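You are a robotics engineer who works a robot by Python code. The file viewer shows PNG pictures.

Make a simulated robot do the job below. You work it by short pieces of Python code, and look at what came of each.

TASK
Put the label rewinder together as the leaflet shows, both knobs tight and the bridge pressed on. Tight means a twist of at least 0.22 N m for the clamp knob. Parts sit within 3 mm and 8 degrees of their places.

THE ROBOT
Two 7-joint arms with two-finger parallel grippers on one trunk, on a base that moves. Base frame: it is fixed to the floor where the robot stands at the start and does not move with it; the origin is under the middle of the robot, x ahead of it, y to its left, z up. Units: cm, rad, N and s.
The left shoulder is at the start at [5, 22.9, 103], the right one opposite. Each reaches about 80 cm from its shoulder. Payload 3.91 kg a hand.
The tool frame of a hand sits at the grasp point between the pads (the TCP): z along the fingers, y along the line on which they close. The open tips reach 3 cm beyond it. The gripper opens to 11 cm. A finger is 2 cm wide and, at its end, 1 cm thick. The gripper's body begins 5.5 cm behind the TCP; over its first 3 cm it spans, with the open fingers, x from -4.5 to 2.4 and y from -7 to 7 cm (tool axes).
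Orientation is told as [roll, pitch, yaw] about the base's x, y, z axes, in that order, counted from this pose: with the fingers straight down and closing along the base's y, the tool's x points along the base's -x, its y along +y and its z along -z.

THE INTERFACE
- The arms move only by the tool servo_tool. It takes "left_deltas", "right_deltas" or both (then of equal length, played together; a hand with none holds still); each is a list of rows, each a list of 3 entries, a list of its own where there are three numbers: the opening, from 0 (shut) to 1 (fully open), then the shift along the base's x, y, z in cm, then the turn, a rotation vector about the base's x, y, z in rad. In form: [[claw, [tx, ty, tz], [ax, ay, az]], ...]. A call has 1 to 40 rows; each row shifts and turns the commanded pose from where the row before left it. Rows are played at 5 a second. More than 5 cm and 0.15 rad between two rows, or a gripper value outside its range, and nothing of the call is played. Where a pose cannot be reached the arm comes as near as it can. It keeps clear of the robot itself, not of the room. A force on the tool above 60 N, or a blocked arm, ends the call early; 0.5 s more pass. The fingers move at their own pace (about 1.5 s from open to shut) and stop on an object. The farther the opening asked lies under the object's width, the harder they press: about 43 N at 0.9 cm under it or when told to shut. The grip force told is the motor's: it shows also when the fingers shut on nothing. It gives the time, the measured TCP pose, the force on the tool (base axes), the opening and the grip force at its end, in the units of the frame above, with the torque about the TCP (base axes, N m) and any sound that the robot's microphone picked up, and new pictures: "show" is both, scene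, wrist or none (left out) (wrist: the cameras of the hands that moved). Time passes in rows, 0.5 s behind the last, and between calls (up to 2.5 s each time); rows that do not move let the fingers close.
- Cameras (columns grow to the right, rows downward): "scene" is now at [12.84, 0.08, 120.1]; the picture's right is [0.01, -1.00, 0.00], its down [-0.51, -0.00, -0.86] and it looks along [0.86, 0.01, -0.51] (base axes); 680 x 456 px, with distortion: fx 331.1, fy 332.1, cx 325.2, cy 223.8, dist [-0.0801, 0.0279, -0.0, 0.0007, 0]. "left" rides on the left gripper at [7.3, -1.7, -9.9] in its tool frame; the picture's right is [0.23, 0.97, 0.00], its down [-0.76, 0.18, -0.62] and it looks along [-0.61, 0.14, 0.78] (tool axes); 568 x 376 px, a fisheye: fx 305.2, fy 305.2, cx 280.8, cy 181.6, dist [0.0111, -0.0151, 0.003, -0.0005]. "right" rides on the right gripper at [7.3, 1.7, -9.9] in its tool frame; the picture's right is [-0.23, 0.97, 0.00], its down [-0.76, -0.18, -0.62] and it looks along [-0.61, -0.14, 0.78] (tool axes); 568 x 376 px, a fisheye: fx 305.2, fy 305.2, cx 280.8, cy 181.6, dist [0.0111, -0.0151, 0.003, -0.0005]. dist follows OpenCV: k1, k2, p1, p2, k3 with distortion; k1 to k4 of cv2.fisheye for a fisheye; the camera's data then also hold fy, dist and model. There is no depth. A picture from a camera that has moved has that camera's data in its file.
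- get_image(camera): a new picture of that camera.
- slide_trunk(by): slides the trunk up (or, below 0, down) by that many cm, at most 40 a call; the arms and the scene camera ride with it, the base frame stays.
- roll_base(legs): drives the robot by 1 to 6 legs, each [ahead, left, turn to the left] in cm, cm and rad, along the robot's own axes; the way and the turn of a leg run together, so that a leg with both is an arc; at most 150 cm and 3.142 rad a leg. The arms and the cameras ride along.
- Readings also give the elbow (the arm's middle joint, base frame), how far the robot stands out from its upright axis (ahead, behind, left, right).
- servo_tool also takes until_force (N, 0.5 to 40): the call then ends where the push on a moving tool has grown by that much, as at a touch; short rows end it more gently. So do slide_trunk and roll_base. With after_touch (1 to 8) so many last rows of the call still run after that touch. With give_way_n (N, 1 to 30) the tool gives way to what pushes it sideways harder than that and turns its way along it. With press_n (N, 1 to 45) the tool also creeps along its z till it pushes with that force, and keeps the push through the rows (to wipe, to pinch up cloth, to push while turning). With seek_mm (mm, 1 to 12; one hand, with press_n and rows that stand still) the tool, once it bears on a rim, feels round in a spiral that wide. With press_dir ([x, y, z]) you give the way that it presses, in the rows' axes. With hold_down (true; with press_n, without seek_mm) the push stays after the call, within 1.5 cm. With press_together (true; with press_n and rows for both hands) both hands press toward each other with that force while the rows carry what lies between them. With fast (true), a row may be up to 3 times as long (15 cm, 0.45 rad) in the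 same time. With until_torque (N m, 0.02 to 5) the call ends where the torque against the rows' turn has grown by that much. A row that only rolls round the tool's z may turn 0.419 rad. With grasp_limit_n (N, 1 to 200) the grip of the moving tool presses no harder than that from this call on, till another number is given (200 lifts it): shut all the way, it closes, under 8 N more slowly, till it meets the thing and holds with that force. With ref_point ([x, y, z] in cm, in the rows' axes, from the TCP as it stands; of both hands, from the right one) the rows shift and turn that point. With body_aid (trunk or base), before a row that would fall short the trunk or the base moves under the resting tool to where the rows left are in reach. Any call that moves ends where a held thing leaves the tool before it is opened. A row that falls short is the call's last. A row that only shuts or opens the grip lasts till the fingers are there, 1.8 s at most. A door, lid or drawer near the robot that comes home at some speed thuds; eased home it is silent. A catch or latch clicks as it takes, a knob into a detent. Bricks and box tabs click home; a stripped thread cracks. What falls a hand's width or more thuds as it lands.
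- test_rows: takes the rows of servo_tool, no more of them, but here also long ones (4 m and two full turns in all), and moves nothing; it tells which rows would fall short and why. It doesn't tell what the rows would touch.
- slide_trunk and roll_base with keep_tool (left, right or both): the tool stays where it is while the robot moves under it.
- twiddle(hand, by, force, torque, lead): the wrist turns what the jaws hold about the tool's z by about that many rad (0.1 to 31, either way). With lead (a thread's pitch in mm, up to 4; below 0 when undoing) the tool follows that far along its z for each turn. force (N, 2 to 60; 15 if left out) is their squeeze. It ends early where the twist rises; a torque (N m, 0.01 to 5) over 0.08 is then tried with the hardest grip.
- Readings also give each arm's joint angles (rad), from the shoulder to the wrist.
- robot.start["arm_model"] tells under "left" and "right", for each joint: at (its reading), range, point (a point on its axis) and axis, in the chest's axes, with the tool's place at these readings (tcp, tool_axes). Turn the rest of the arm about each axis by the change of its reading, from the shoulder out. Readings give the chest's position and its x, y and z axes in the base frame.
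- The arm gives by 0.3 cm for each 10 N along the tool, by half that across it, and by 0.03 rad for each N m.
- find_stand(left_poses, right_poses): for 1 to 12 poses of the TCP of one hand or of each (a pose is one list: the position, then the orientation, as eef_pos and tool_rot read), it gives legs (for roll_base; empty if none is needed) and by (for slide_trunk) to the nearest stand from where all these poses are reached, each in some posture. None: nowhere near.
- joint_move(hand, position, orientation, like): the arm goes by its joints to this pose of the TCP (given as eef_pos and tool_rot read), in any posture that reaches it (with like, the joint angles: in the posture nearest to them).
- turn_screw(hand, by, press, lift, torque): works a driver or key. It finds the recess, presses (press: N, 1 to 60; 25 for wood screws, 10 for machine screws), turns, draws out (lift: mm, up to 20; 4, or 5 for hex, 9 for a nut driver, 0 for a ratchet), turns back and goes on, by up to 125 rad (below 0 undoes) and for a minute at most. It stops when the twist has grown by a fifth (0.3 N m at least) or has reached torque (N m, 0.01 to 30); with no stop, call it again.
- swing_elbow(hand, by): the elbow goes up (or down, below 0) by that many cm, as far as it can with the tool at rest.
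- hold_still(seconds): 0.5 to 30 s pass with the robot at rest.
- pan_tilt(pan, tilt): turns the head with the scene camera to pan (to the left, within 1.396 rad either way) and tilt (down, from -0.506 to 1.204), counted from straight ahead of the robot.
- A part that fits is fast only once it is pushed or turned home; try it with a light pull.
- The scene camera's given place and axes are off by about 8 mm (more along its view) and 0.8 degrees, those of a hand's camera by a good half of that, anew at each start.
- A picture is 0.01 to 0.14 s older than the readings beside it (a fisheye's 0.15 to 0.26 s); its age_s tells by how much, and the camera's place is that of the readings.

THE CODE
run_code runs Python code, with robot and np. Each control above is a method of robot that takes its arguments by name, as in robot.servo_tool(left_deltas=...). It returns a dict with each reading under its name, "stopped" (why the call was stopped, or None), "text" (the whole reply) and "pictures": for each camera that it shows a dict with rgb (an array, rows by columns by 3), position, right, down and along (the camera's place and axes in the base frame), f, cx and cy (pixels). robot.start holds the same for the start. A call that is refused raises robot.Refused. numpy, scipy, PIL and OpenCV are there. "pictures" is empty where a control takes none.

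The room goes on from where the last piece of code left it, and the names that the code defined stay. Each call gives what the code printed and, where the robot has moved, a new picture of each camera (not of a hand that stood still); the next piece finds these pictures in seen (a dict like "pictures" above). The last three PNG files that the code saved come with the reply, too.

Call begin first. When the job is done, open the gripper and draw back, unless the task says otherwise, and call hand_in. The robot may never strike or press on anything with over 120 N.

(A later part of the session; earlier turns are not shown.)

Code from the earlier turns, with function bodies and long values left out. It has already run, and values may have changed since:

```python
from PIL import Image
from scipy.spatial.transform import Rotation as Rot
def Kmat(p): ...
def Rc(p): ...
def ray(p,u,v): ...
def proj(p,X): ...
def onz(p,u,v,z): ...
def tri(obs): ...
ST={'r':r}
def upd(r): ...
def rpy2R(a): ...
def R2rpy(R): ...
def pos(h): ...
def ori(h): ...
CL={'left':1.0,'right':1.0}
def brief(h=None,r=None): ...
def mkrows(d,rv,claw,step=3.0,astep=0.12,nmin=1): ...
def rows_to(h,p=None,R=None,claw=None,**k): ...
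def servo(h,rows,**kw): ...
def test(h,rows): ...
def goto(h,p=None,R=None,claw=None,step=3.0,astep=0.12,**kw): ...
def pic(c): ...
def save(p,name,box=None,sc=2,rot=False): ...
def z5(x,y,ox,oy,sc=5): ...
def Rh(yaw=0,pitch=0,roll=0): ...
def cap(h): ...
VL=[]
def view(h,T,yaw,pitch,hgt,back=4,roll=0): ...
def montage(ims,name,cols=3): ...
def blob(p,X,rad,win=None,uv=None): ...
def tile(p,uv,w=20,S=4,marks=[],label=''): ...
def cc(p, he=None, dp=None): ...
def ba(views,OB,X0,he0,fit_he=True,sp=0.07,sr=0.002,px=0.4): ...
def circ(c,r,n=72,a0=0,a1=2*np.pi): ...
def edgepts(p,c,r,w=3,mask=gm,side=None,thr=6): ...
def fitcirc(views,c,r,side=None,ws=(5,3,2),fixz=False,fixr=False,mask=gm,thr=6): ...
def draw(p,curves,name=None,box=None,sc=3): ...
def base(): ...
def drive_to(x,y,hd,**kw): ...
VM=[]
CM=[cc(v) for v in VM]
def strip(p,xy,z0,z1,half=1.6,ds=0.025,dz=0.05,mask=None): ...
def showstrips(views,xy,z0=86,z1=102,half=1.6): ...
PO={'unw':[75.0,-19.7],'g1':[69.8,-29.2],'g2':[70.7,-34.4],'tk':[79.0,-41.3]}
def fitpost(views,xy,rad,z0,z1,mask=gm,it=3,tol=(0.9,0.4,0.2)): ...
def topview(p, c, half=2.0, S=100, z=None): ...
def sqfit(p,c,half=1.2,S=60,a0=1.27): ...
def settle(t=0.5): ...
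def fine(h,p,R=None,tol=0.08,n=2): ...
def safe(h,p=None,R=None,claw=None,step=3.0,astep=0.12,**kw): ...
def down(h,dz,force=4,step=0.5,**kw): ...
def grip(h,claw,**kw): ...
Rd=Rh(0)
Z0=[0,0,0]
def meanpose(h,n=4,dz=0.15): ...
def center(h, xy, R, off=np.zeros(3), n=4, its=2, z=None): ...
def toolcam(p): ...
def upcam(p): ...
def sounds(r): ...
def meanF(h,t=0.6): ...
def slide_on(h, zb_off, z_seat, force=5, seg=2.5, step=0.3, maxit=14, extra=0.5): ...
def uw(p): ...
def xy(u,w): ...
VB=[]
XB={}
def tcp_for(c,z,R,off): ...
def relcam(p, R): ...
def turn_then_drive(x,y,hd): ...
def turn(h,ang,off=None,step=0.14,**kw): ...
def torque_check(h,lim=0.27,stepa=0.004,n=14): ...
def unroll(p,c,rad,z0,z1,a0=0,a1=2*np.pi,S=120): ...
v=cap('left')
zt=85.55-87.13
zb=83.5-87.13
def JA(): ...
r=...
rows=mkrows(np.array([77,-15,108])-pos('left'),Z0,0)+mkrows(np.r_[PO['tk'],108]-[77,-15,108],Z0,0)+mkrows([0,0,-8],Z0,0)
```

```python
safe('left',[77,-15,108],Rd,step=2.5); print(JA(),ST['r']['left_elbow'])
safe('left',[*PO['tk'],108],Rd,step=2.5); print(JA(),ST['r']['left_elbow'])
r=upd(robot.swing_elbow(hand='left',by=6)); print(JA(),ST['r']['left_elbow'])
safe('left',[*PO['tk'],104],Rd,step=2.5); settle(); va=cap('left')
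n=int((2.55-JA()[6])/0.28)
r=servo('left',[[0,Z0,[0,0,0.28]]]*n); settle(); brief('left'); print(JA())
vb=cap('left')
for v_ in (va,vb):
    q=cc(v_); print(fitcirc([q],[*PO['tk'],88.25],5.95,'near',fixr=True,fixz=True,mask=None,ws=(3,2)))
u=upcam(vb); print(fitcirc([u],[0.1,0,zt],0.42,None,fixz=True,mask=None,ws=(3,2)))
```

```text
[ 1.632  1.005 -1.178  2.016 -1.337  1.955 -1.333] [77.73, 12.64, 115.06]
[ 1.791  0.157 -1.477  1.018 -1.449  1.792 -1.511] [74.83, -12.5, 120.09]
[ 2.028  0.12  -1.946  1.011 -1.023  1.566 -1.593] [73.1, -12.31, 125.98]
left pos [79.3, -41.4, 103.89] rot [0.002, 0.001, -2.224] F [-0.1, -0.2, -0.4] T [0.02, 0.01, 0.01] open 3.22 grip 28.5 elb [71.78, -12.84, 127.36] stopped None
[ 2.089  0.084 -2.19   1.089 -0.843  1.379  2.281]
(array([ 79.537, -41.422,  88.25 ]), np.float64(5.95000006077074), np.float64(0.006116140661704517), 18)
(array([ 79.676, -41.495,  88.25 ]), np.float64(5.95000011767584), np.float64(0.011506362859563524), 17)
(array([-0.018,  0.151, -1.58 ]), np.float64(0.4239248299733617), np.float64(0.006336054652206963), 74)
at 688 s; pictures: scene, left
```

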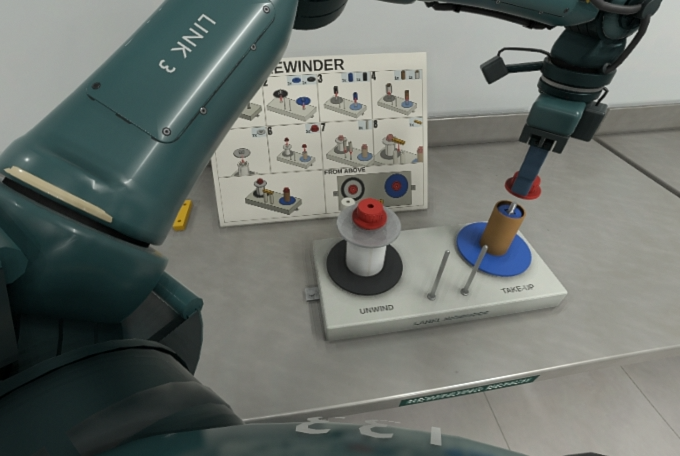

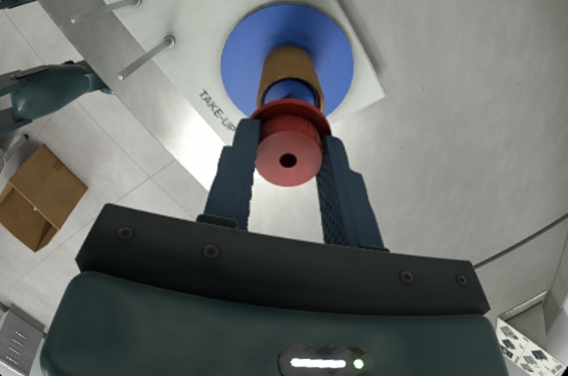

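```python
allv=VL+VM+VB
TC=[toolcam(v_) for v_ in allv]
cp=np.array([t['position'] for t in TC]); print(np.median(cp,0),cp.std(0))
Rm=Rot.from_matrix(np.array([Rc(t) for t in TC])).mean().as_matrix(); CPOS=np.median(cp,0)
def toolcam(p):
    o=dict(p); o['position']=CPOS.copy(); o['right'],o['down'],o['along']=Rm.T; return o
for v_ in (v,va,vb):
    u=upcam(v_); print(fitcirc([u],[0.1,0,zt],0.42,None,fixz=True,mask=None,ws=(3,2)),fitcirc([u],[0.1,0,zb],2.42,'near',fixz=True,fixr=True,mask=None,ws=(3,2))[0])
```

```text
[  7.99   -2.083 -10.662] [0.091 0.088 0.067]
(array([ 0.081,  0.09 , -1.58 ]), np.float64(0.42845819151767833), np.float64(0.005494792315847458), 74) [ 0.124  0.088 -3.63 ]
(array([ 0.091,  0.092, -1.58 ]), np.float64(0.4285509069375952), np.float64(0.006416177289249203), 74) [ 0.113  0.086 -3.63 ]
(array([ 0.088,  0.091, -1.58 ]), np.float64(0.42132924232189606), np.float64(0.006316649805727409), 74) [ 0.115  0.099 -3.63 ]
at 688 s; pictures: none, as the robot has not moved
```

```python
CPOS=np.array([7.99,-2.16,-10.68])
PO['tk']=np.array([79.55,-41.47]); off=np.array([-0.08,0.01,3.6])
Rk=rpy2R([0,0,ST['r']['left_tool_rot'][2]])
safe('left',tcp_for(PO['tk'],98.1,Rk,off),Rk,step=1)
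center('left',PO['tk'],Rk,off,n=6)
r=down('left',1.7,force=3,step=0.15); brief('left'); print('zb',pos('left')[2]-3.6, sounds(r)); print(meanF('left'))
v=cap('left'); save(v,'a.png',(200,60,380,210),5)
```

```text
center err [-0.145  0.068  0.   ] [ 0.003 -0.003 -0.005]
center err [-0.022 -0.052  0.   ] [ 0.003 -0.002 -0.005]
left pos [79.55, -41.45, 100.47] rot [-0.006, 0.004, -2.229] F [0.0, -0.4, 0.9] T [0.01, -0.05, 0.0] open 3.22 grip 27.9 elb [72.58, -13.12, 125.41] stopped stopped in row 11 (left hand): the force on the tool changed by as much as was asked; the commanded pose now lies on the row's line, as far along as the tool got
zb 96.87 []
[1.39 0.31 0.19]
at 700 s; pictures: scene, left, a.png
```

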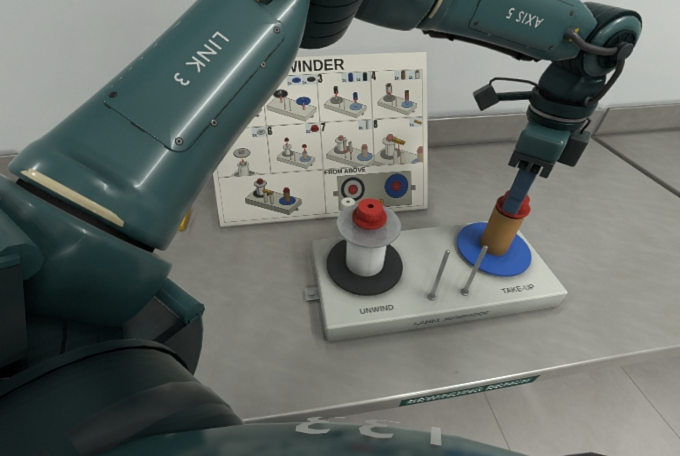

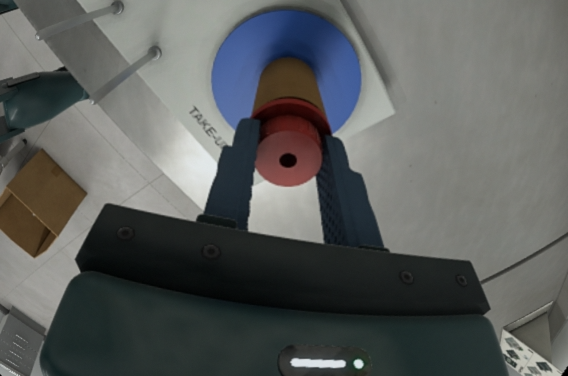

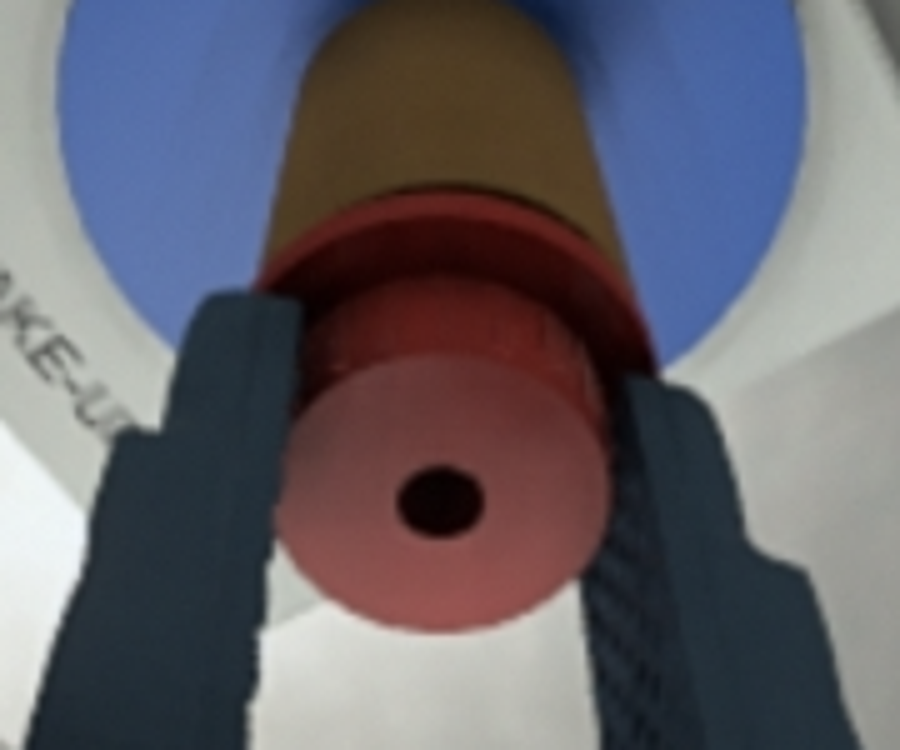

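```python
for i in range(3):
    r=turn('left',1.6,off,press_n=3,until_torque=0.15)
    if r['stopped']: break
F=meanF('left'); print(F)
r=servo('left',mkrows([0,0,0.35],Z0,0,step=0.05),until_force=3); brief('left'); print(meanF('left'))
```

```text
pos [79.68, -41.53, 100.36] rot [-0.002, 0.007, 2.455] F [2.2, -3.3, 1.3] T [0.0, -0.11, 0.03] j7 0.77  
pos [79.51, -41.49, 100.4] rot [-0.004, 0.006, 0.857] F [0.9, -2.6, 1.8] T [0.02, 0.06, 0.02] j7 -0.792  
pos [79.64, -41.49, 100.28] rot [-0.001, 0.007, -0.745] F [0.9, 0.6, 2.5] T [0.01, 0.02, 0.07] j7 -2.382  
[ 0.73 -0.49  3.08]
left pos [79.65, -41.49, 100.28] rot [-0.001, 0.007, -0.745] F [-0.6, 1.1, -0.3] T [0.02, 0.03, -0.02] open 3.2 grip 27.1 elb [75.62, -11.64, 118.26] stopped stopped in row 7 (left hand): the force on the tool changed by as much as was asked; the commanded pose now lies on the row's line, as far along as the tool got
[-0.51 -0.05 -0.64]
at 712 s; pictures: scene, left
```

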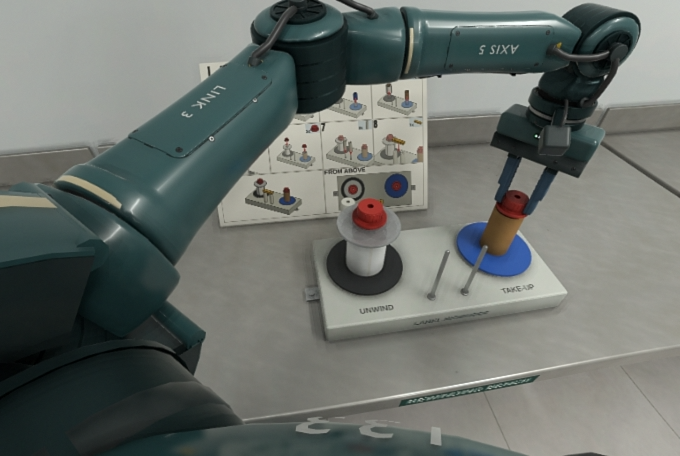

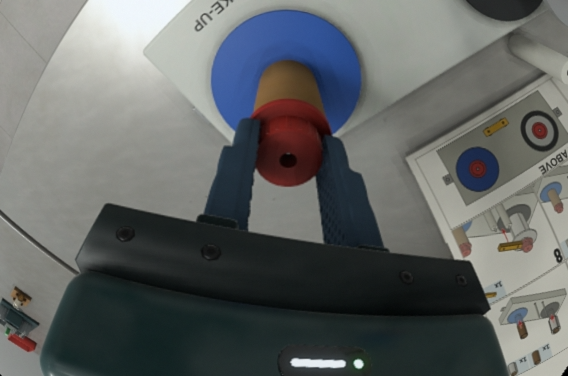

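```python
TK=np.array([79.62,-41.5]); zk=100.36; tot=4.8
def stroke(ang=4.2,gf=10,ut=0.15,step=0.14):
    global zk,tot
    grip('left',0.38)
    n=int(np.ceil(ang/0.35)); servo('left',[[0.38,Z0,[0,0,ang/n]]]*n+[[0.38,Z0,Z0]])
    Rk=rpy2R([0,0,ST['r']['left_tool_rot'][2]]); center('left',TK,Rk,z=zk+0.03,its=1)
    grip('left',0.0,grasp_limit_n=gf); y0=ST['r']['left_tool_rot'][2]; print('grip',ST['r']['left_opening'],ST['r']['left_grip_force'],meanF('left'))
    n=int(np.ceil(ang/step)); r=servo('left',[[0,[0,0,-0.125*ang/n/(2*np.pi)],[0,0,-ang/n]]]*n,until_torque=ut)
    a=(y0-r['left_tool_rot'][2])%(2*np.pi); tot+=a; zk-=0.125*a/(2*np.pi)
    print('turned %.2f total %.1f'%(a,tot),sounds(r)); brief('left'); return r
for i in range(3):
    r=stroke()
    if r['stopped']: break
```

```text
center err [ 0.066 -0.054  0.036] [0.003 0.006 0.003]
grip 3.32 10.4 [-0.14 -0.21  0.27]
turned 4.20 total 9.0 []
left pos [79.64, -41.54, 100.39] rot [-0.003, 0.006, -0.742] F [-2.9, 1.7, -1.7] T [0.03, 0.02, 0.04] open 3.32 grip 10.9 elb [75.87, -11.64, 118.67] stopped None
center err [ 0.048 -0.032 -0.08 ] [-0.001  0.     0.002]
grip 3.17 6.3 [ 0.25 -0.12  0.46]
turned 4.21 total 13.2 []
left pos [79.68, -41.48, 100.32] rot [0.0, 0.006, -0.748] F [-3.3, -0.5, 0.0] T [0.09, -0.08, 0.07] open 3.1 grip 9.9 elb [75.77, -11.53, 118.3] stopped None
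center err [-0.048  0.034 -0.077] [ 0.    -0.003  0.002]
grip 3.29 11.0 [-0.01  0.13 -0.08]
turned 4.20 total 17.4 []
left pos [79.57, -41.58, 100.18] rot [-0.004, 0.009, -0.738] F [-4.2, 0.7, -0.2] T [0.05, 0.02, 0.03] open 3.29 grip 10.4 elb [75.84, -11.78, 118.15] stopped None
at 758 s; pictures: scene
```

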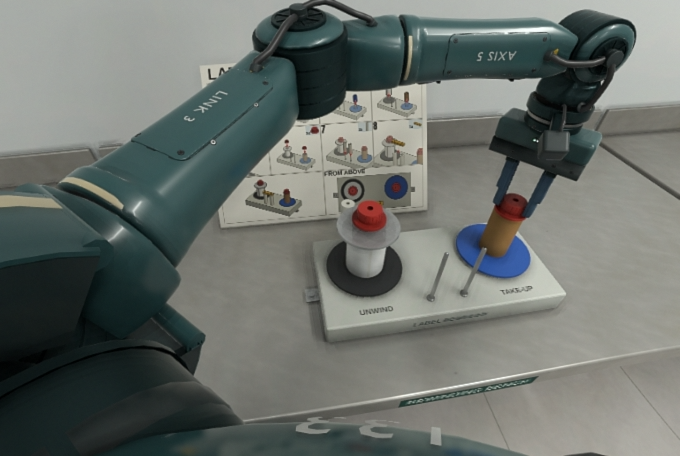

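```python
TK=np.array([79.57,-41.5])
for i in range(3):
    r=stroke()
    if r['stopped']: break
v=cap('left'); save(v,'a.png',(200,60,380,210),5)
```

```text
center err [-0.042 -0.044 -0.071] [-0.002  0.001  0.004]
grip 3.28 10.0 [ 0.08 -0.34  0.11]
turned 4.20 total 21.6 []
left pos [79.5, -41.55, 100.07] rot [-0.003, 0.005, -0.736] F [-0.6, 0.6, -2.7] T [-0.04, -0.05, -0.06] open 3.28 grip 10.3 elb [76.01, -11.64, 118.06] stopped None
center err [-0.034 -0.09  -0.101] [0.001 0.004 0.001]
grip 3.08 11.6 [-0.27 -0.05  0.08]
turned 3.35 total 25.0 []
left pos [79.57, -41.52, 99.97] rot [-0.001, -0.005, 0.123] F [0.2, 1.3, 0.7] T [0.03, -0.08, 0.0] open 3.08 grip 11.5 elb [75.57, -11.68, 118.56] stopped stopped in row 25 (left hand): the torque grew by the amount asked; the commanded pose is now the measured one
at 788 s; pictures: scene, left, a.png
```

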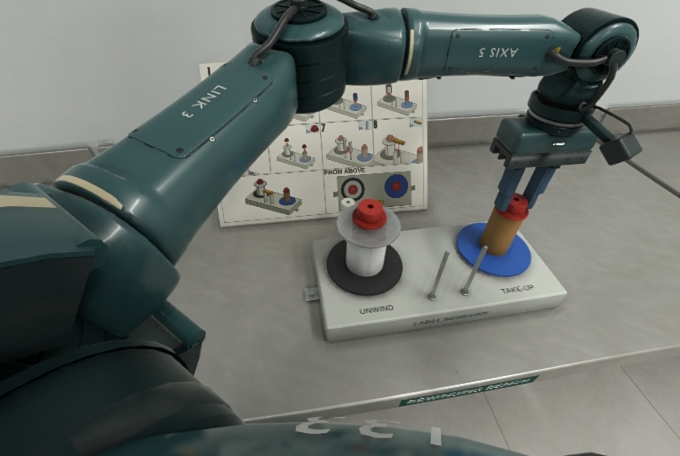

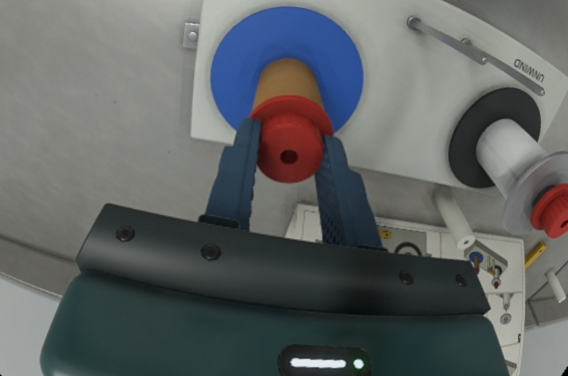

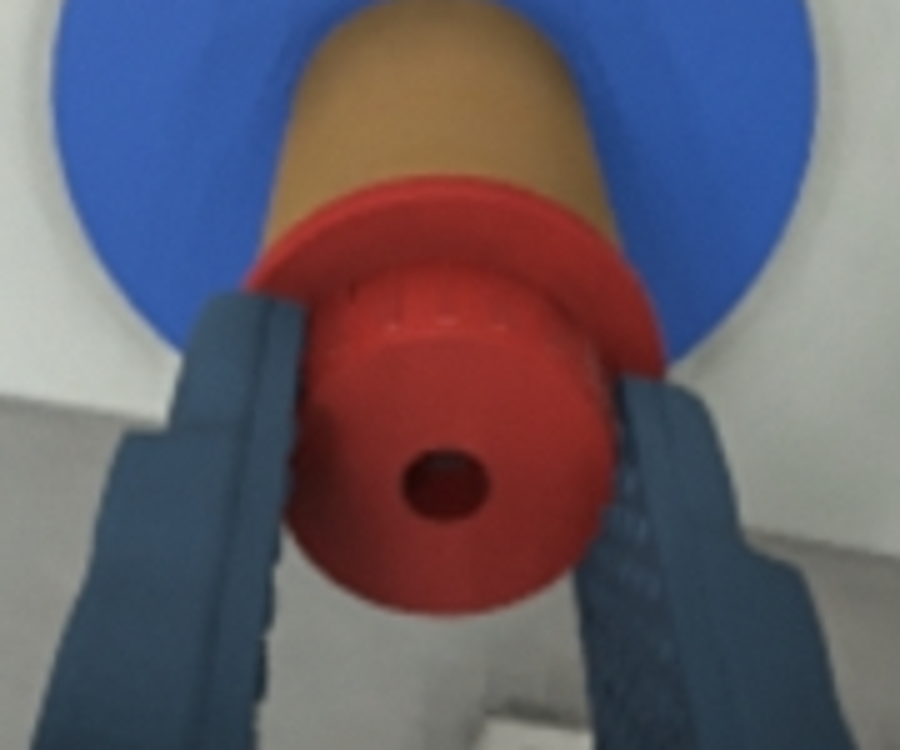

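```python
r=grip('left',0.0,grasp_limit_n=35); brief('left'); y0=r['left_tool_rot'][2]; log=[]
for i in range(60):
    r=servo('left',[[0,Z0,[0,0,-0.012]]]); T=r['left_ft_torque'][2]; log.append((round(y0-r['left_tool_rot'][2],3),T))
    if sounds(r): print(sounds(r)); break
    if len(log)>1 and T+log[-2][1]>0.72 or T>0.42: break
print(log); brief('left')
```

```text
left pos [79.56, -41.52, 99.97] rot [-0.001, -0.005, 0.123] F [-0.8, 0.4, 0.3] T [0.0, 0.0, -0.01] open 3.04 grip 32.3 elb [75.57, -11.68, 118.56] stopped None
[(0.003, 0.18), (0.012, 0.18), (0.025, 0.19), (0.037, 0.18), (0.049, 0.22), (0.069, 0.2), (0.072, 0.19), (0.085, 0.21), (0.102, 0.21), (0.114, 0.24), (0.124, 0.27), (0.134, 0.22), (0.144, 0.22), (0.16, 0.24), (0.173, 0.22), (0.181, 0.24), (0.193, 0.29), (0.202, 0.23), (0.217, 0.25), (0.227, 0.28), (0.243, 0.29), (0.251, 0.28), (0.267, 0.26), (0.276, 0.3), (0.289, 0.3), (0.3, 0.26), (0.312, 0.31), (0.325, 0.33), (0.337, 0.31), (0.347, 0.35), (0.36, 0.34), (0.371, 0.32), (0.387, 0.34), (0.396, 0.29), (0.41, 0.35), (0.421, 0.38)]
left pos [79.56, -41.54, 99.97] rot [-0.001, -0.006, -0.298] F [-0.5, -0.5, 0.2] T [-0.02, -0.03, 0.38] open 3.04 grip 32.3 elb [75.75, -12.06, 118.4] stopped None
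at 803 s; pictures: scene, left
```

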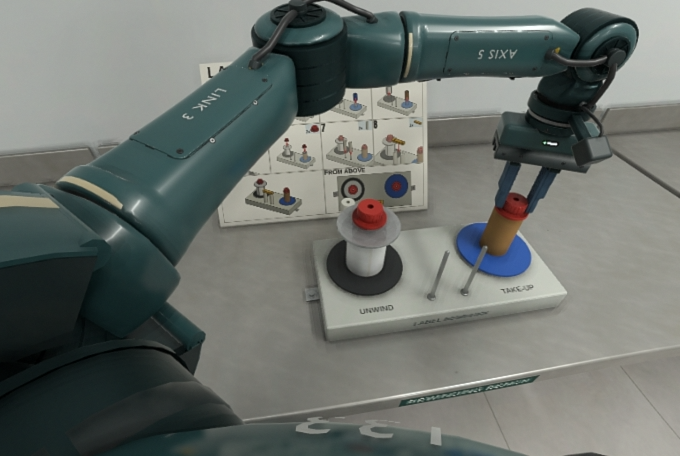

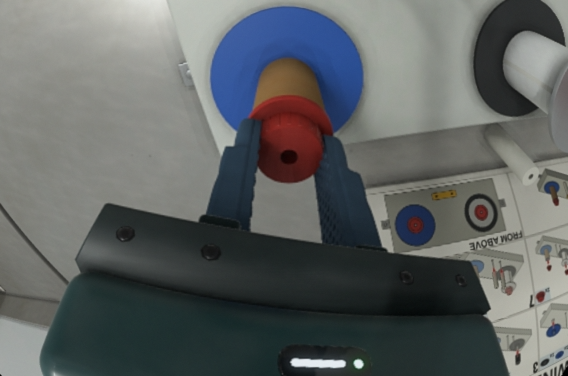

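```python
r=grip('left',0.45); print(sounds(r))
safe('left',pos('left')+[0,0,7],step=1.5)
man={0:(275,211),1:(327,236),3:(467,148),6:(189,185),7:(123,132)}
X_,_=tri([(CM[i],*uv) for i,uv in man.items()]); ob=[];tl=[]
for i,uv in man.items():
    b=blob(CM[i],X_,0.33,win=7,uv=np.array(uv,float))
    if b: ob.append((CM[i],*b)); tl.append(tile(CM[i],b,marks=[(b,(0,255,0))],label=f'{i}'))
XB['roller2'],e=tri(ob); print(XB['roller2'],uw(XB['roller2']),e); montage(tl,'a.png',5)
Rr=Rh(np.pi/2); c=XB['roller2'][:2]
safe('left',[80,-28,107],Rr,claw=0.36,astep=0.14)
safe('left',[*c,106],Rr); settle(); brief('left'); print(JA())
v=cap('left');q=cc(v); b=blob(q,XB['roller2'],0.33,win=12); print(onz(q,*b,XB['roller2'][2]))
```

```text
[]
[ 86.91  -17.423  91.746] [ 83.421 -29.965] [[-0.4, 0.0], [-0.1, -0.5], [0.1, 0.1], [-0.4, 0.2]]
left pos [86.73, -17.51, 106.12] rot [-0.003, 0.0, 1.72] F [1.2, 0.3, -0.5] T [0.01, 0.0, -0.02] open 4.01 grip 0.0 elb [77.14, 10.82, 121.74] stopped None
[ 2.032  0.908 -1.829  1.637 -1.29   1.66  -0.119]
[ 86.745 -17.338  91.746]
at 811 s; pictures: scene, left, a.png
```

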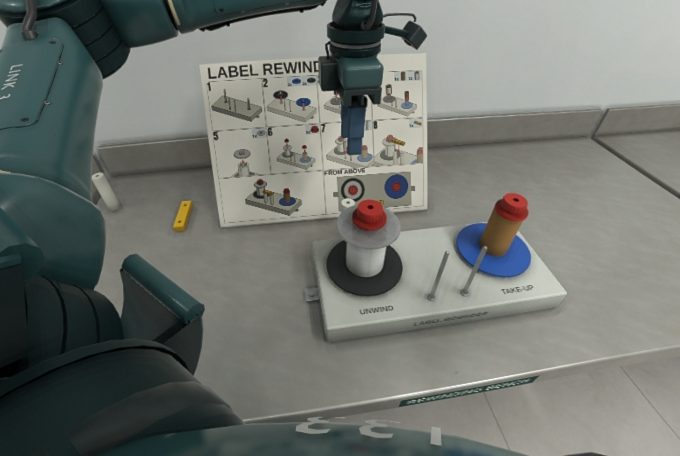

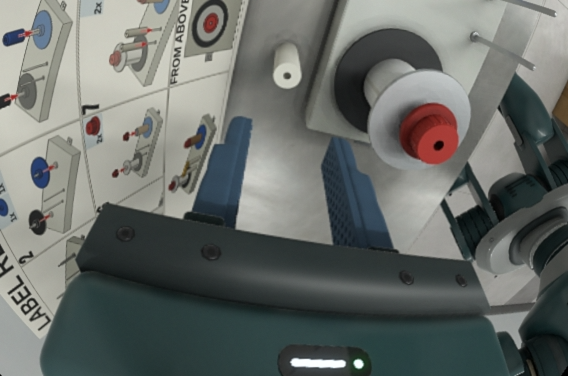

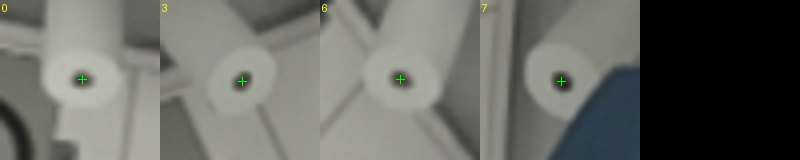

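```python
def camat(p,tcp,R):
    o=relcam(p,R); o['position']=o['position']+tcp; return o
def look(h='left',n=4):
    p,R=meanpose(h,n); return camat(cap(h),p,R),p,R
c=np.array([86.85,-17.4])
r=safe('left',[*c,96.3],Rr,step=1.0,until_force=4); center('left',c,Rr)
q,p,R=look(); b=blob(q,[*c,91.8],0.33,win=12); X_=onz(q,*b,91.8); print(X_,p)
print(fitcirc([q],[*X_[:2],83.5],1.2,'near',fixz=True,mask=None,ws=(3,2)),fitcirc([q],X_,1.2,'far',fixz=True,mask=None,ws=(3,2)))
draw(q,[circ(X_,1.2,36),circ([*X_[:2],83.5],1.2,36)],'a.png',(200,20,380,200),5);
```

```text
center err [-0.032  0.064  0.   ] [-0.001  0.003 -0.002]
center err [-0.034  0.002  0.   ] [-0.     0.003 -0.002]
[ 86.795 -17.51   91.8  ] [ 86.886 -17.404  96.31 ]
(array([ 86.806, -17.5  ,  83.5  ]), np.float64(1.180037220935783), np.float64(0.018406444857497317), 30) (array([ 86.812, -17.527,  91.8  ]), np.float64(1.161301498164102), np.float64(0.008463415244548411), 41)
at 822 s; pictures: scene, left, a.png
```

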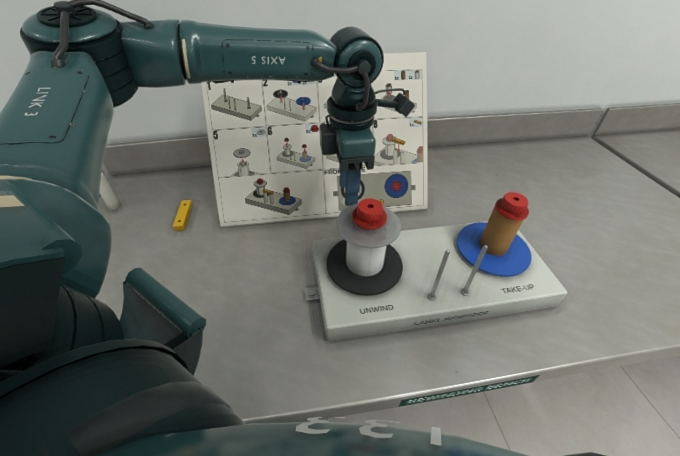

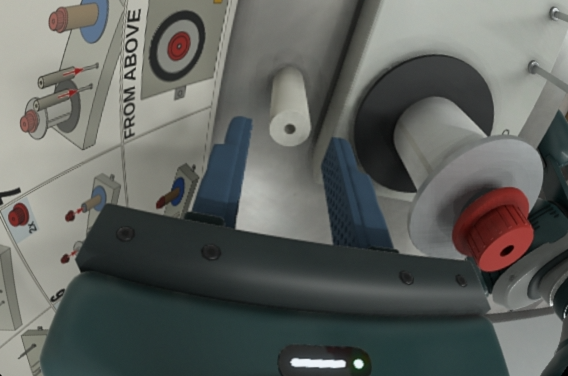

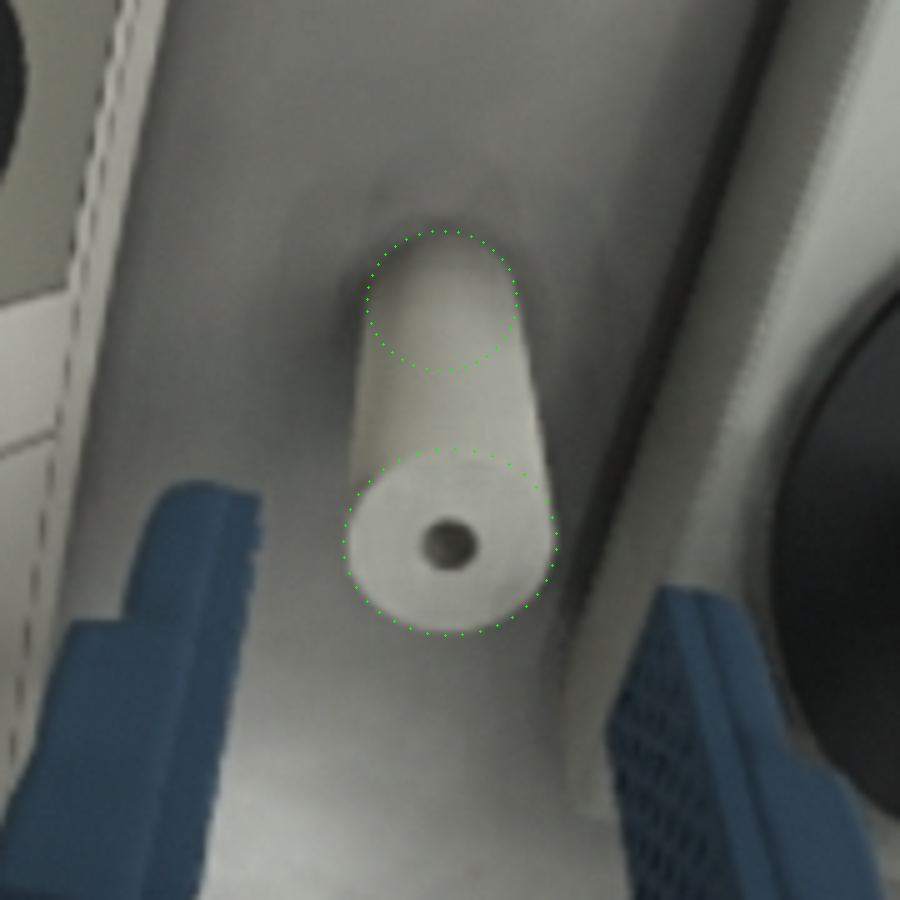

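```python
servo('left',[[CL['left'],[*(X_[:2]-p[:2]),0],Z0],[CL['left'],Z0,Z0]])
r=down('left',pos('left')[2]-92.0,force=4,step=0.5); brief('left'); assert not r['stopped']
pg,Rg=meanpose('left',2)
r=grip('left',0.0,grasp_limit_n=22); brief('left')
r=goto('left',pos('left')+[0,0,2],step=0.7); settle(); brief('left')
def roller_inhand(pg,name='a.png'):
    v=cap('left'); u=upcam(v); zt=91.8-pg[2]; zb=83.5-pg[2]
    ft=fitcirc([u],[0,0,zt],0.33,None,fixz=True,mask=None,ws=(3,2)); print(zt,ft)
    f2=fitcirc([u],[0,0,zb],1.17,'near',fixr=True,fixz=True,mask=None,ws=(3,2)); print(f2)
    draw(u,[circ(ft[0],ft[1],24),circ(ft[0],1.17,36),circ(f2[0],f2[1],36)],name,(210,50,370,210),5)
    return ft[0],f2[0]
top,bot=roller_inhand(pg)
```

```text
left pos [86.75, -17.47, 91.9] rot [-0.005, -0.001, 1.72] F [0.5, -0.8, 0.2] T [-0.01, 0.02, 0.01] open 4.01 grip 0.0 elb [78.15, 10.81, 116.92] stopped None
left pos [86.8, -17.54, 91.99] rot [-0.003, 0.001, 1.71] F [-0.5, 0.1, -0.1] T [0.01, 0.01, 0.0] open 2.32 grip 21.1 elb [78.15, 10.81, 116.92] stopped None
left pos [86.84, -17.46, 93.88] rot [-0.003, 0.001, 1.71] F [0.2, -0.2, 0.0] T [0.04, -0.01, 0.02] open 2.31 grip 20.5 elb [77.89, 10.73, 117.9] stopped None
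-0.11333333333334394 (array([ 0.009,  0.016, -0.113]), np.float64(0.3252749385327405), np.float64(0.006013204570159414), 74)
(array([-0.039,  0.017, -8.413]), np.float64(1.1700224331507072), np.float64(0.012798456387590251), 35)
at 828 s; pictures: scene, left, a.png
```

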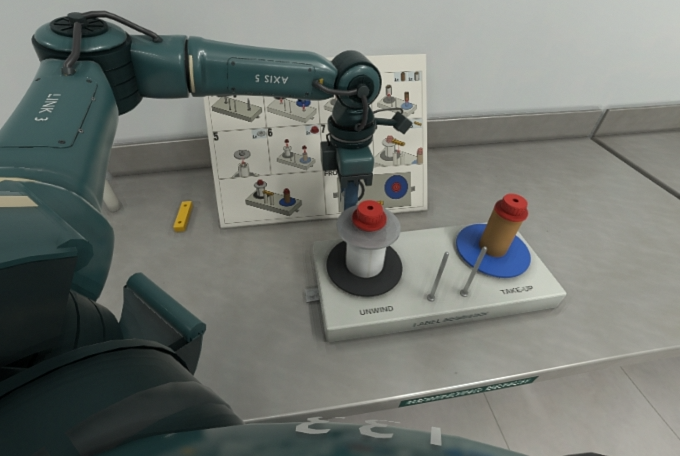

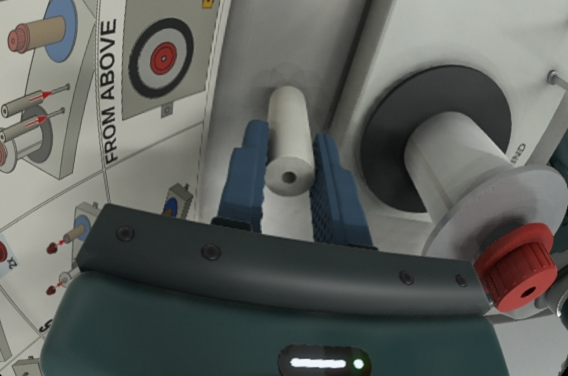

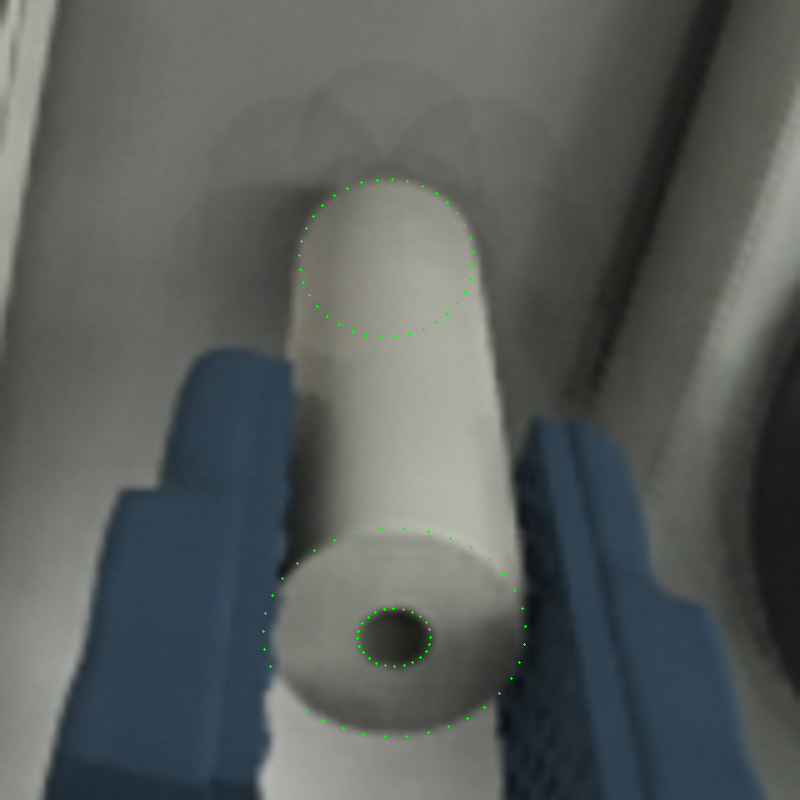

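```python
PO['g1']=np.array([70.30,-29.22]); PO['g2']=np.array([71.12,-34.40]); off=np.array([0.03,0.015,8.4])
safe('left',[86.5,-18,104],Rr,step=2)
safe('left',[84,-27,110],Rr,step=2)
safe('left',[*PO['g2'],110],Rh(0.8),step=2); 
safe('left',[*PO['g2'],107],Rh(0.8),step=1); center('left',PO['g2'],Rh(0.8),off)
qa,p,R=look()
safe('left',[*PO['g2'],107],Rh(-0.5),step=1); center('left',PO['g2'],Rh(-0.5),off)
qb,p,R=look()
for k in ('g1','g2'): print(k,fitpost([qa,qb],PO[k],0.3,89.5,92.5,mask=None))
Image.fromarray(np.hstack([showstrips([qa,qb],PO[k],z0=86,z1=108) for k in ('g1','g2')])).resize((1032,880)).save('a.png'); brief('left')
```

```text
center err [-0.063  0.03   0.   ] [ 0.007 -0.002 -0.002]
center err [0.035 0.067 0.   ] [-0.003 -0.003 -0.002]
center err [ 0.023 -0.029  0.   ] [ 0.001 -0.006  0.002]
center err [ 0.058 -0.009  0.   ] [ 0.    -0.005  0.002]
g1 (array([ 70.202, -29.118]), array([ 0., -0.]), array([0.42, 0.67]))
g2 (array([ 71.1  , -34.273]), array([0., 0.]), array([0.65, 0.6 ]))
left pos [71.23, -34.5, 106.97] rot [0.002, -0.002, -0.357] F [0.3, 0.5, -1.0] T [0.01, 0.0, 0.04] open 2.31 grip 20.8 elb [77.24, -5.37, 122.0] stopped None
at 852 s; pictures: scene, left, a.png
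```

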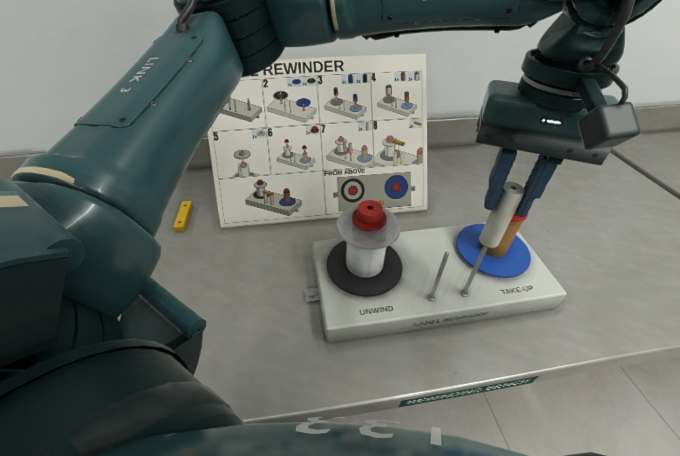

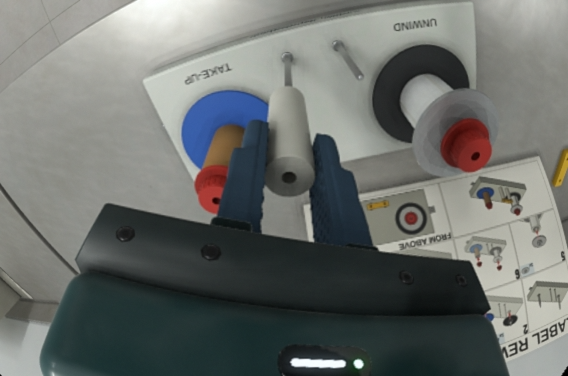

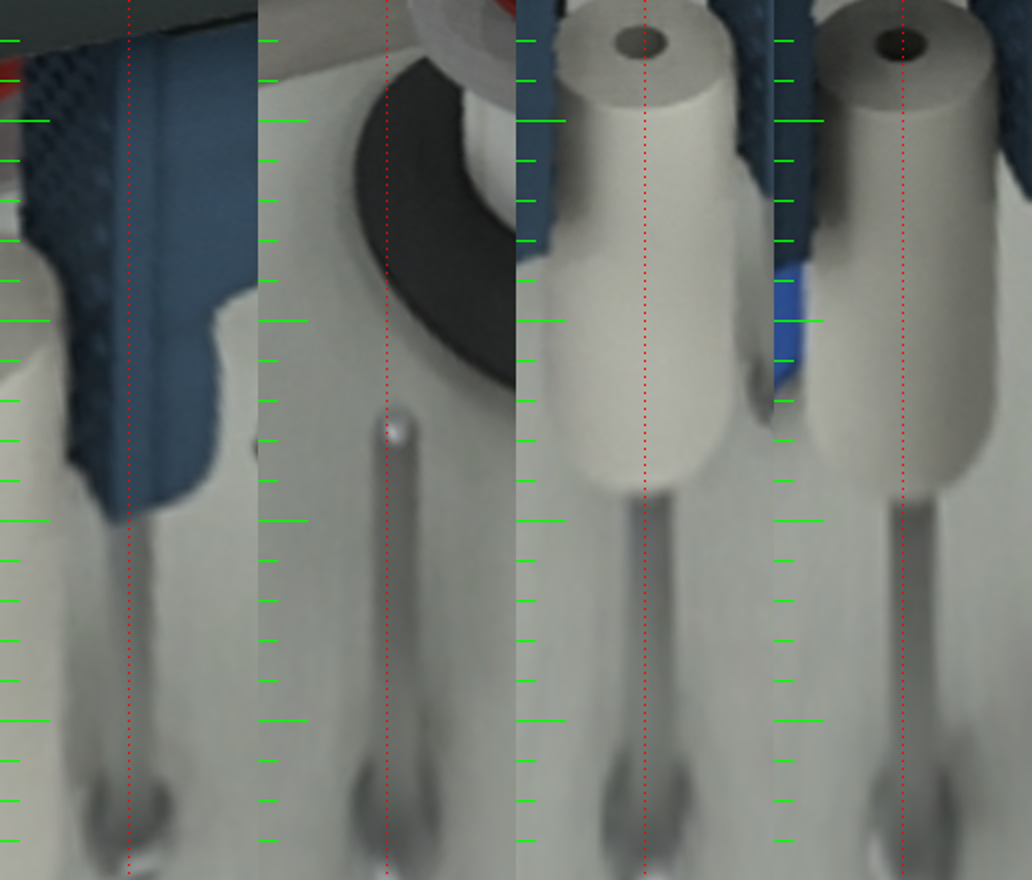

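```python
PO['g2']=np.array([71.11,-34.29]); Rg2=Rh(-0.5)
safe('left',pos('left')*[1,1,0]+[0,0,106.2],step=0.5)
center('left',PO['g2'],Rg2,off)
print(slide_on('left',8.4,87.7,force=3.5,seg=1.6,step=0.2)); brief('left')
```

```text
center err [-0.073  0.14   0.   ] [-0.001  0.003  0.004]
center err [-0.039  0.072  0.   ] [-0.001  0.003  0.004]
zb 96.16 xy [ 71.16 -34.39] F [-1.79 -0.69 -0.04]  
zb 94.58 xy [ 71.14 -34.21] F [-0.05  0.06 -0.3 ]  
zb 92.99 xy [ 71.09 -34.23] F [-0.22 -0.23 -0.37]  
zb 91.37 xy [ 71.08 -34.37] F [ 0.05 -0.17 -0.62]  
zb 89.92 xy [ 71.06 -34.28] F [-0.29  0.22 -0.43]  
zb 88.17 xy [ 71.05 -34.28] F [-0.33 -0.36 -0.41]  
zb 87.88 xy [ 71.04 -34.23] F [-0.11  0.22 -0.01] stop 
True
left pos [71.04, -34.23, 96.28] rot [0.003, -0.003, -0.347] F [0.5, 0.3, -0.9] T [0.01, -0.02, 0.03] open 2.31 grip 21.1 elb [78.57, -5.24, 116.76] stopped None
at 876 s; pictures: scene, left
```

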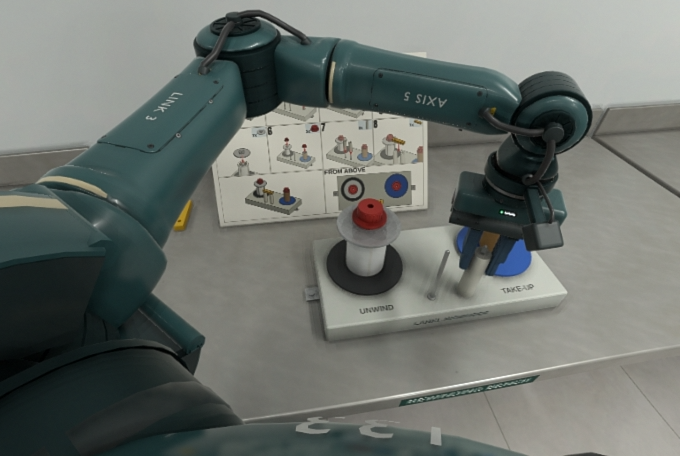

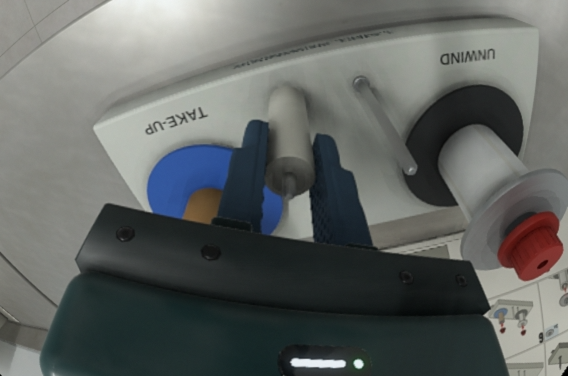

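```python
r=grip('left',0.34); print(sounds(r))
safe('left',pos('left')+[0,0,11],step=1.5)
Rr=Rh(0.6); c=np.array([95.45,32.87])
safe('left',[80,-10,108],Rh(0.3),claw=0.38); print(JA(),ST['r']['left_elbow'])
safe('left',[86,10,105],Rr); print(JA(),ST['r']['left_elbow'])
safe('left',[93,28,101],Rr); print(JA(),ST['r']['left_elbow'])
safe('left',[*c,96.3],Rr,step=1.0); center('left',c,Rr)
q,p,R=look(); b=blob(q,[*c,91.8],0.33,win=12); X_=onz(q,*b,91.8); print(X_,p)
print(fitcirc([q],[*X_[:2],83.5],1.17,'near',fixz=True,fixr=True,mask=None,ws=(3,2)))
draw(q,[circ(X_,1.17,36),circ([*X_[:2],83.5],1.17,36)],'a.png',(200,20,380,200),4); print(JA())
```

```text
[]
[ 1.976  1.185 -1.571  1.981 -1.265  1.847 -1.253] [74.61, 18.36, 118.06]
[ 1.902  1.676 -1.51   1.852 -1.496  1.955 -1.609] [65.11, 28.71, 112.79]
[ 1.789  1.716 -1.489  1.244 -1.702  1.841 -2.292] [64.11, 29.16, 112.03]
center err [-0.058  0.23   0.   ] [-0.003  0.002 -0.007]
center err [-0.06  -0.136  0.   ] [-0.004  0.002 -0.007]
[95.545 32.79  91.8  ] [95.47  32.844 96.338]
(array([95.518, 32.762, 83.5  ]), np.float64(1.1699955672235847), np.float64(0.009909575685435934), 35)
[ 1.696  1.641 -1.566  0.939 -1.648  1.669 -2.503]
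at 895 s; pictures: scene, left, a.png
```

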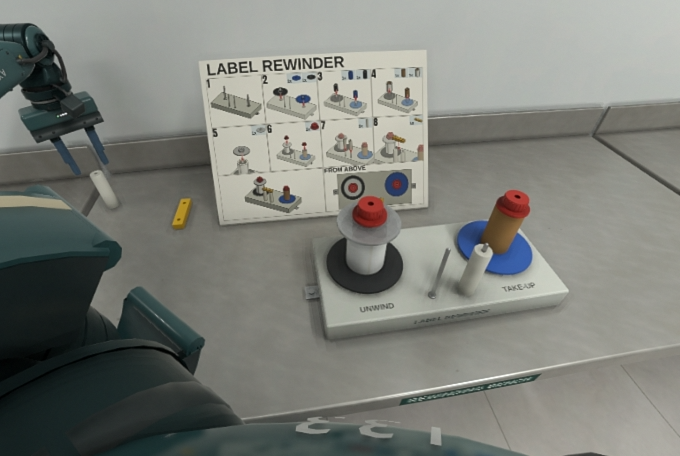

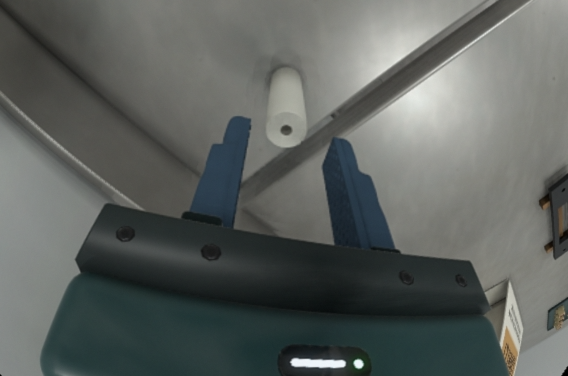

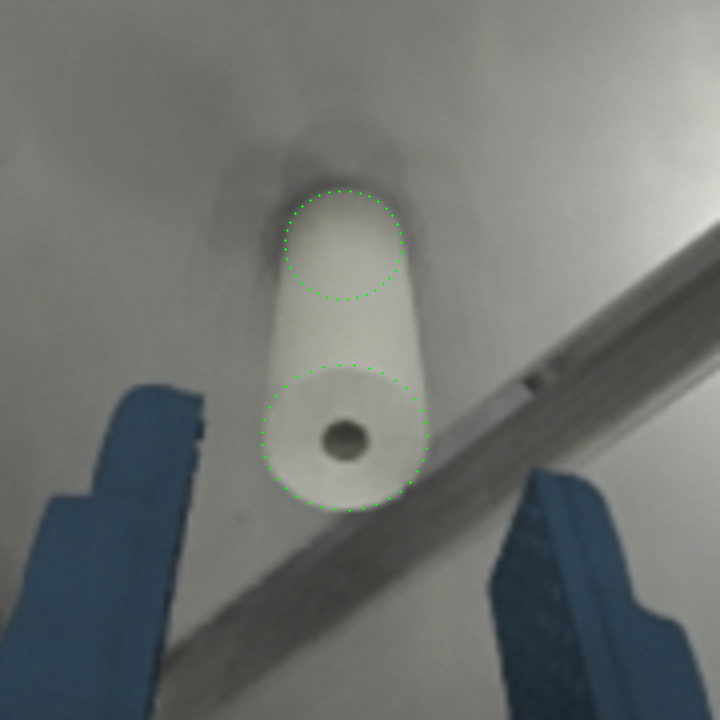

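```python
servo('left',[[CL['left'],[*(X_[:2]-p[:2]),0],Z0],[CL['left'],Z0,Z0]])
r=down('left',pos('left')[2]-92.0,force=4,step=0.5); brief('left'); assert not r['stopped']
pg,Rg=meanpose('left',2)
r=grip('left',0.0,grasp_limit_n=22); brief('left')
r=goto('left',pos('left')+[0,0,2],step=0.7); settle(); brief('left')
top,bot=roller_inhand(pg); print(JA())
```

```text
left pos [95.55, 32.81, 91.95] rot [-0.005, 0.005, 0.742] F [0.4, 0.1, -0.2] T [-0.02, 0.0, -0.02] open 4.13 grip 0.1 elb [66.02, 27.99, 112.25] stopped None
left pos [95.48, 32.85, 92.02] rot [-0.008, 0.003, 0.742] F [0.1, 0.3, 0.2] T [0.01, -0.02, -0.01] open 2.34 grip 19.8 elb [65.83, 27.8, 112.2] stopped None
left pos [95.46, 32.87, 94.08] rot [-0.008, 0.003, 0.742] F [0.3, -0.7, -0.6] T [0.02, 0.02, 0.03] open 2.34 grip 19.2 elb [65.75, 27.98, 112.46] stopped None
-0.18999999999999773 (array([ 0.026,  0.029, -0.19 ]), np.float64(0.33311527621529413), np.float64(0.005912719943943434), 74)
(array([-0.019,  0.02 , -8.49 ]), np.float64(1.170011412342929), np.float64(0.011302615673354666), 35)
[ 1.628  1.642 -1.599  0.942 -1.585  1.592 -2.499]
at 902 s; pictures: scene, left, a.png
```

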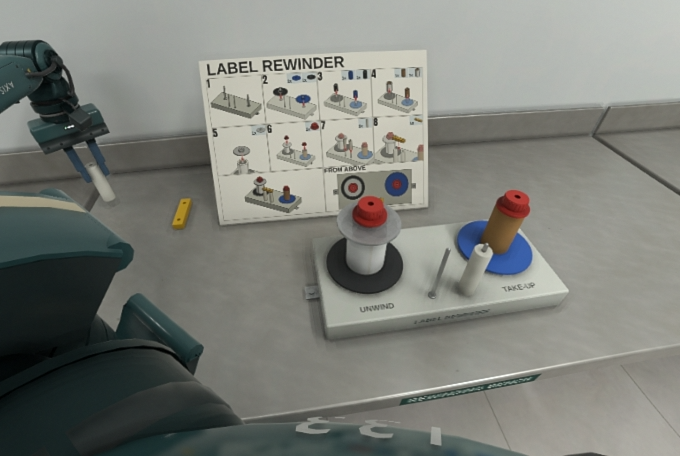

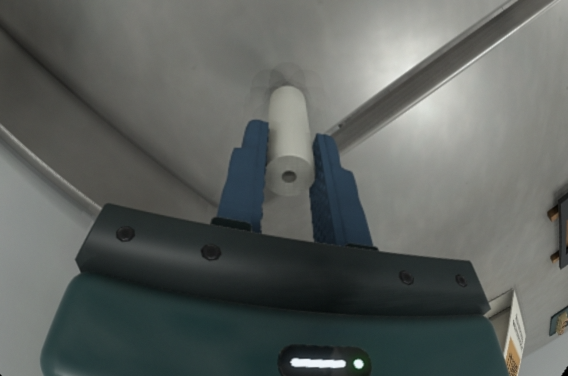

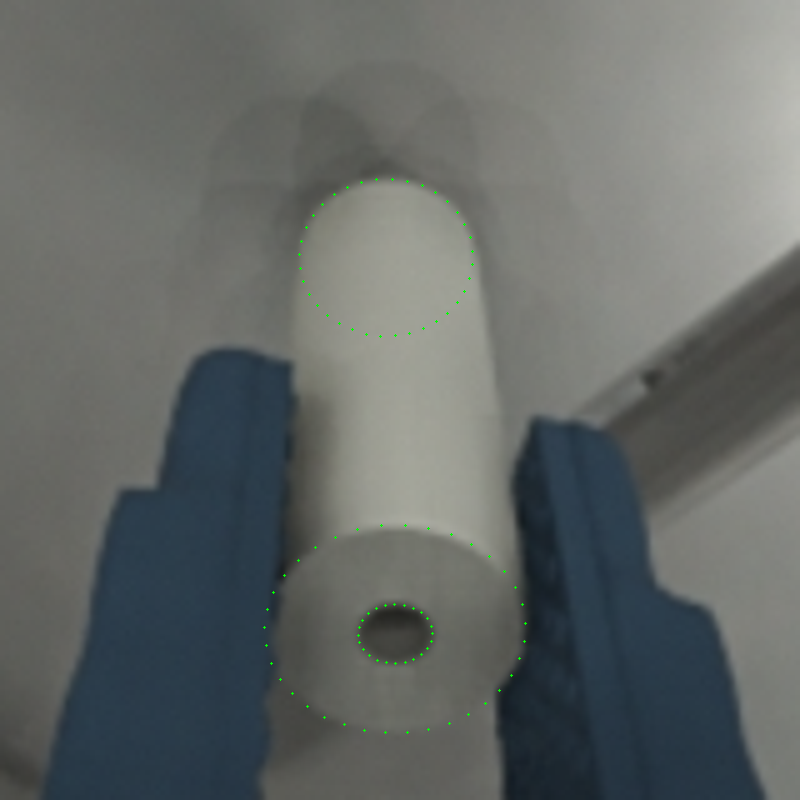

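```python
PO['g2']=np.array([71.06,-34.27]); PO['g1']=np.array([70.26,-29.09]); off=np.array([0.02,0.02,8.45])
safe('left',[93,28,101],Rr)
safe('left',[86,10,105],Rr); print(JA())
safe('left',[82,-6,110.5],Rr); print(JA())
safe('left',[*PO['g1'],110.5],Rh(0.8),step=2); 
safe('left',[*PO['g1'],107],Rh(0.8),step=1); center('left',PO['g1'],Rh(0.8),off,its=1)
qa,p,R=look()
safe('left',[*PO['g1'],107],Rh(-0.5),step=1); center('left',PO['g1'],Rh(-0.5),off,its=1)
qb,p,R=look()
o=fitpost([qa,qb],PO['g1'],0.3,90.5,94,mask=None); print(o)
Image.fromarray(showstrips([qa,qb],PO['g1'],z0=86,z1=108)).resize((516,880)).save('a.png'); brief('left')
```

```text
[ 1.679  1.663 -1.279  1.841 -1.47   1.958 -1.6  ]
[ 1.737  1.257 -1.218  1.925 -1.325  2.021 -1.051]
center err [-0.047 -0.207  0.   ] [-0.004 -0.004  0.004]
center err [-0.06   0.027  0.   ] [0.006 0.004 0.001]
(array([ 70.23 , -29.137]), array([-0.,  0.]), array([0.6 , 0.55]))
left pos [70.27, -29.05, 106.98] rot [-0.001, 0.006, -0.355] F [0.2, 0.0, -1.2] T [0.04, 0.02, -0.02] open 2.34 grip 19.7 elb [78.57, -0.73, 119.58] stopped None
at 923 s; pictures: scene, left, a.png
```

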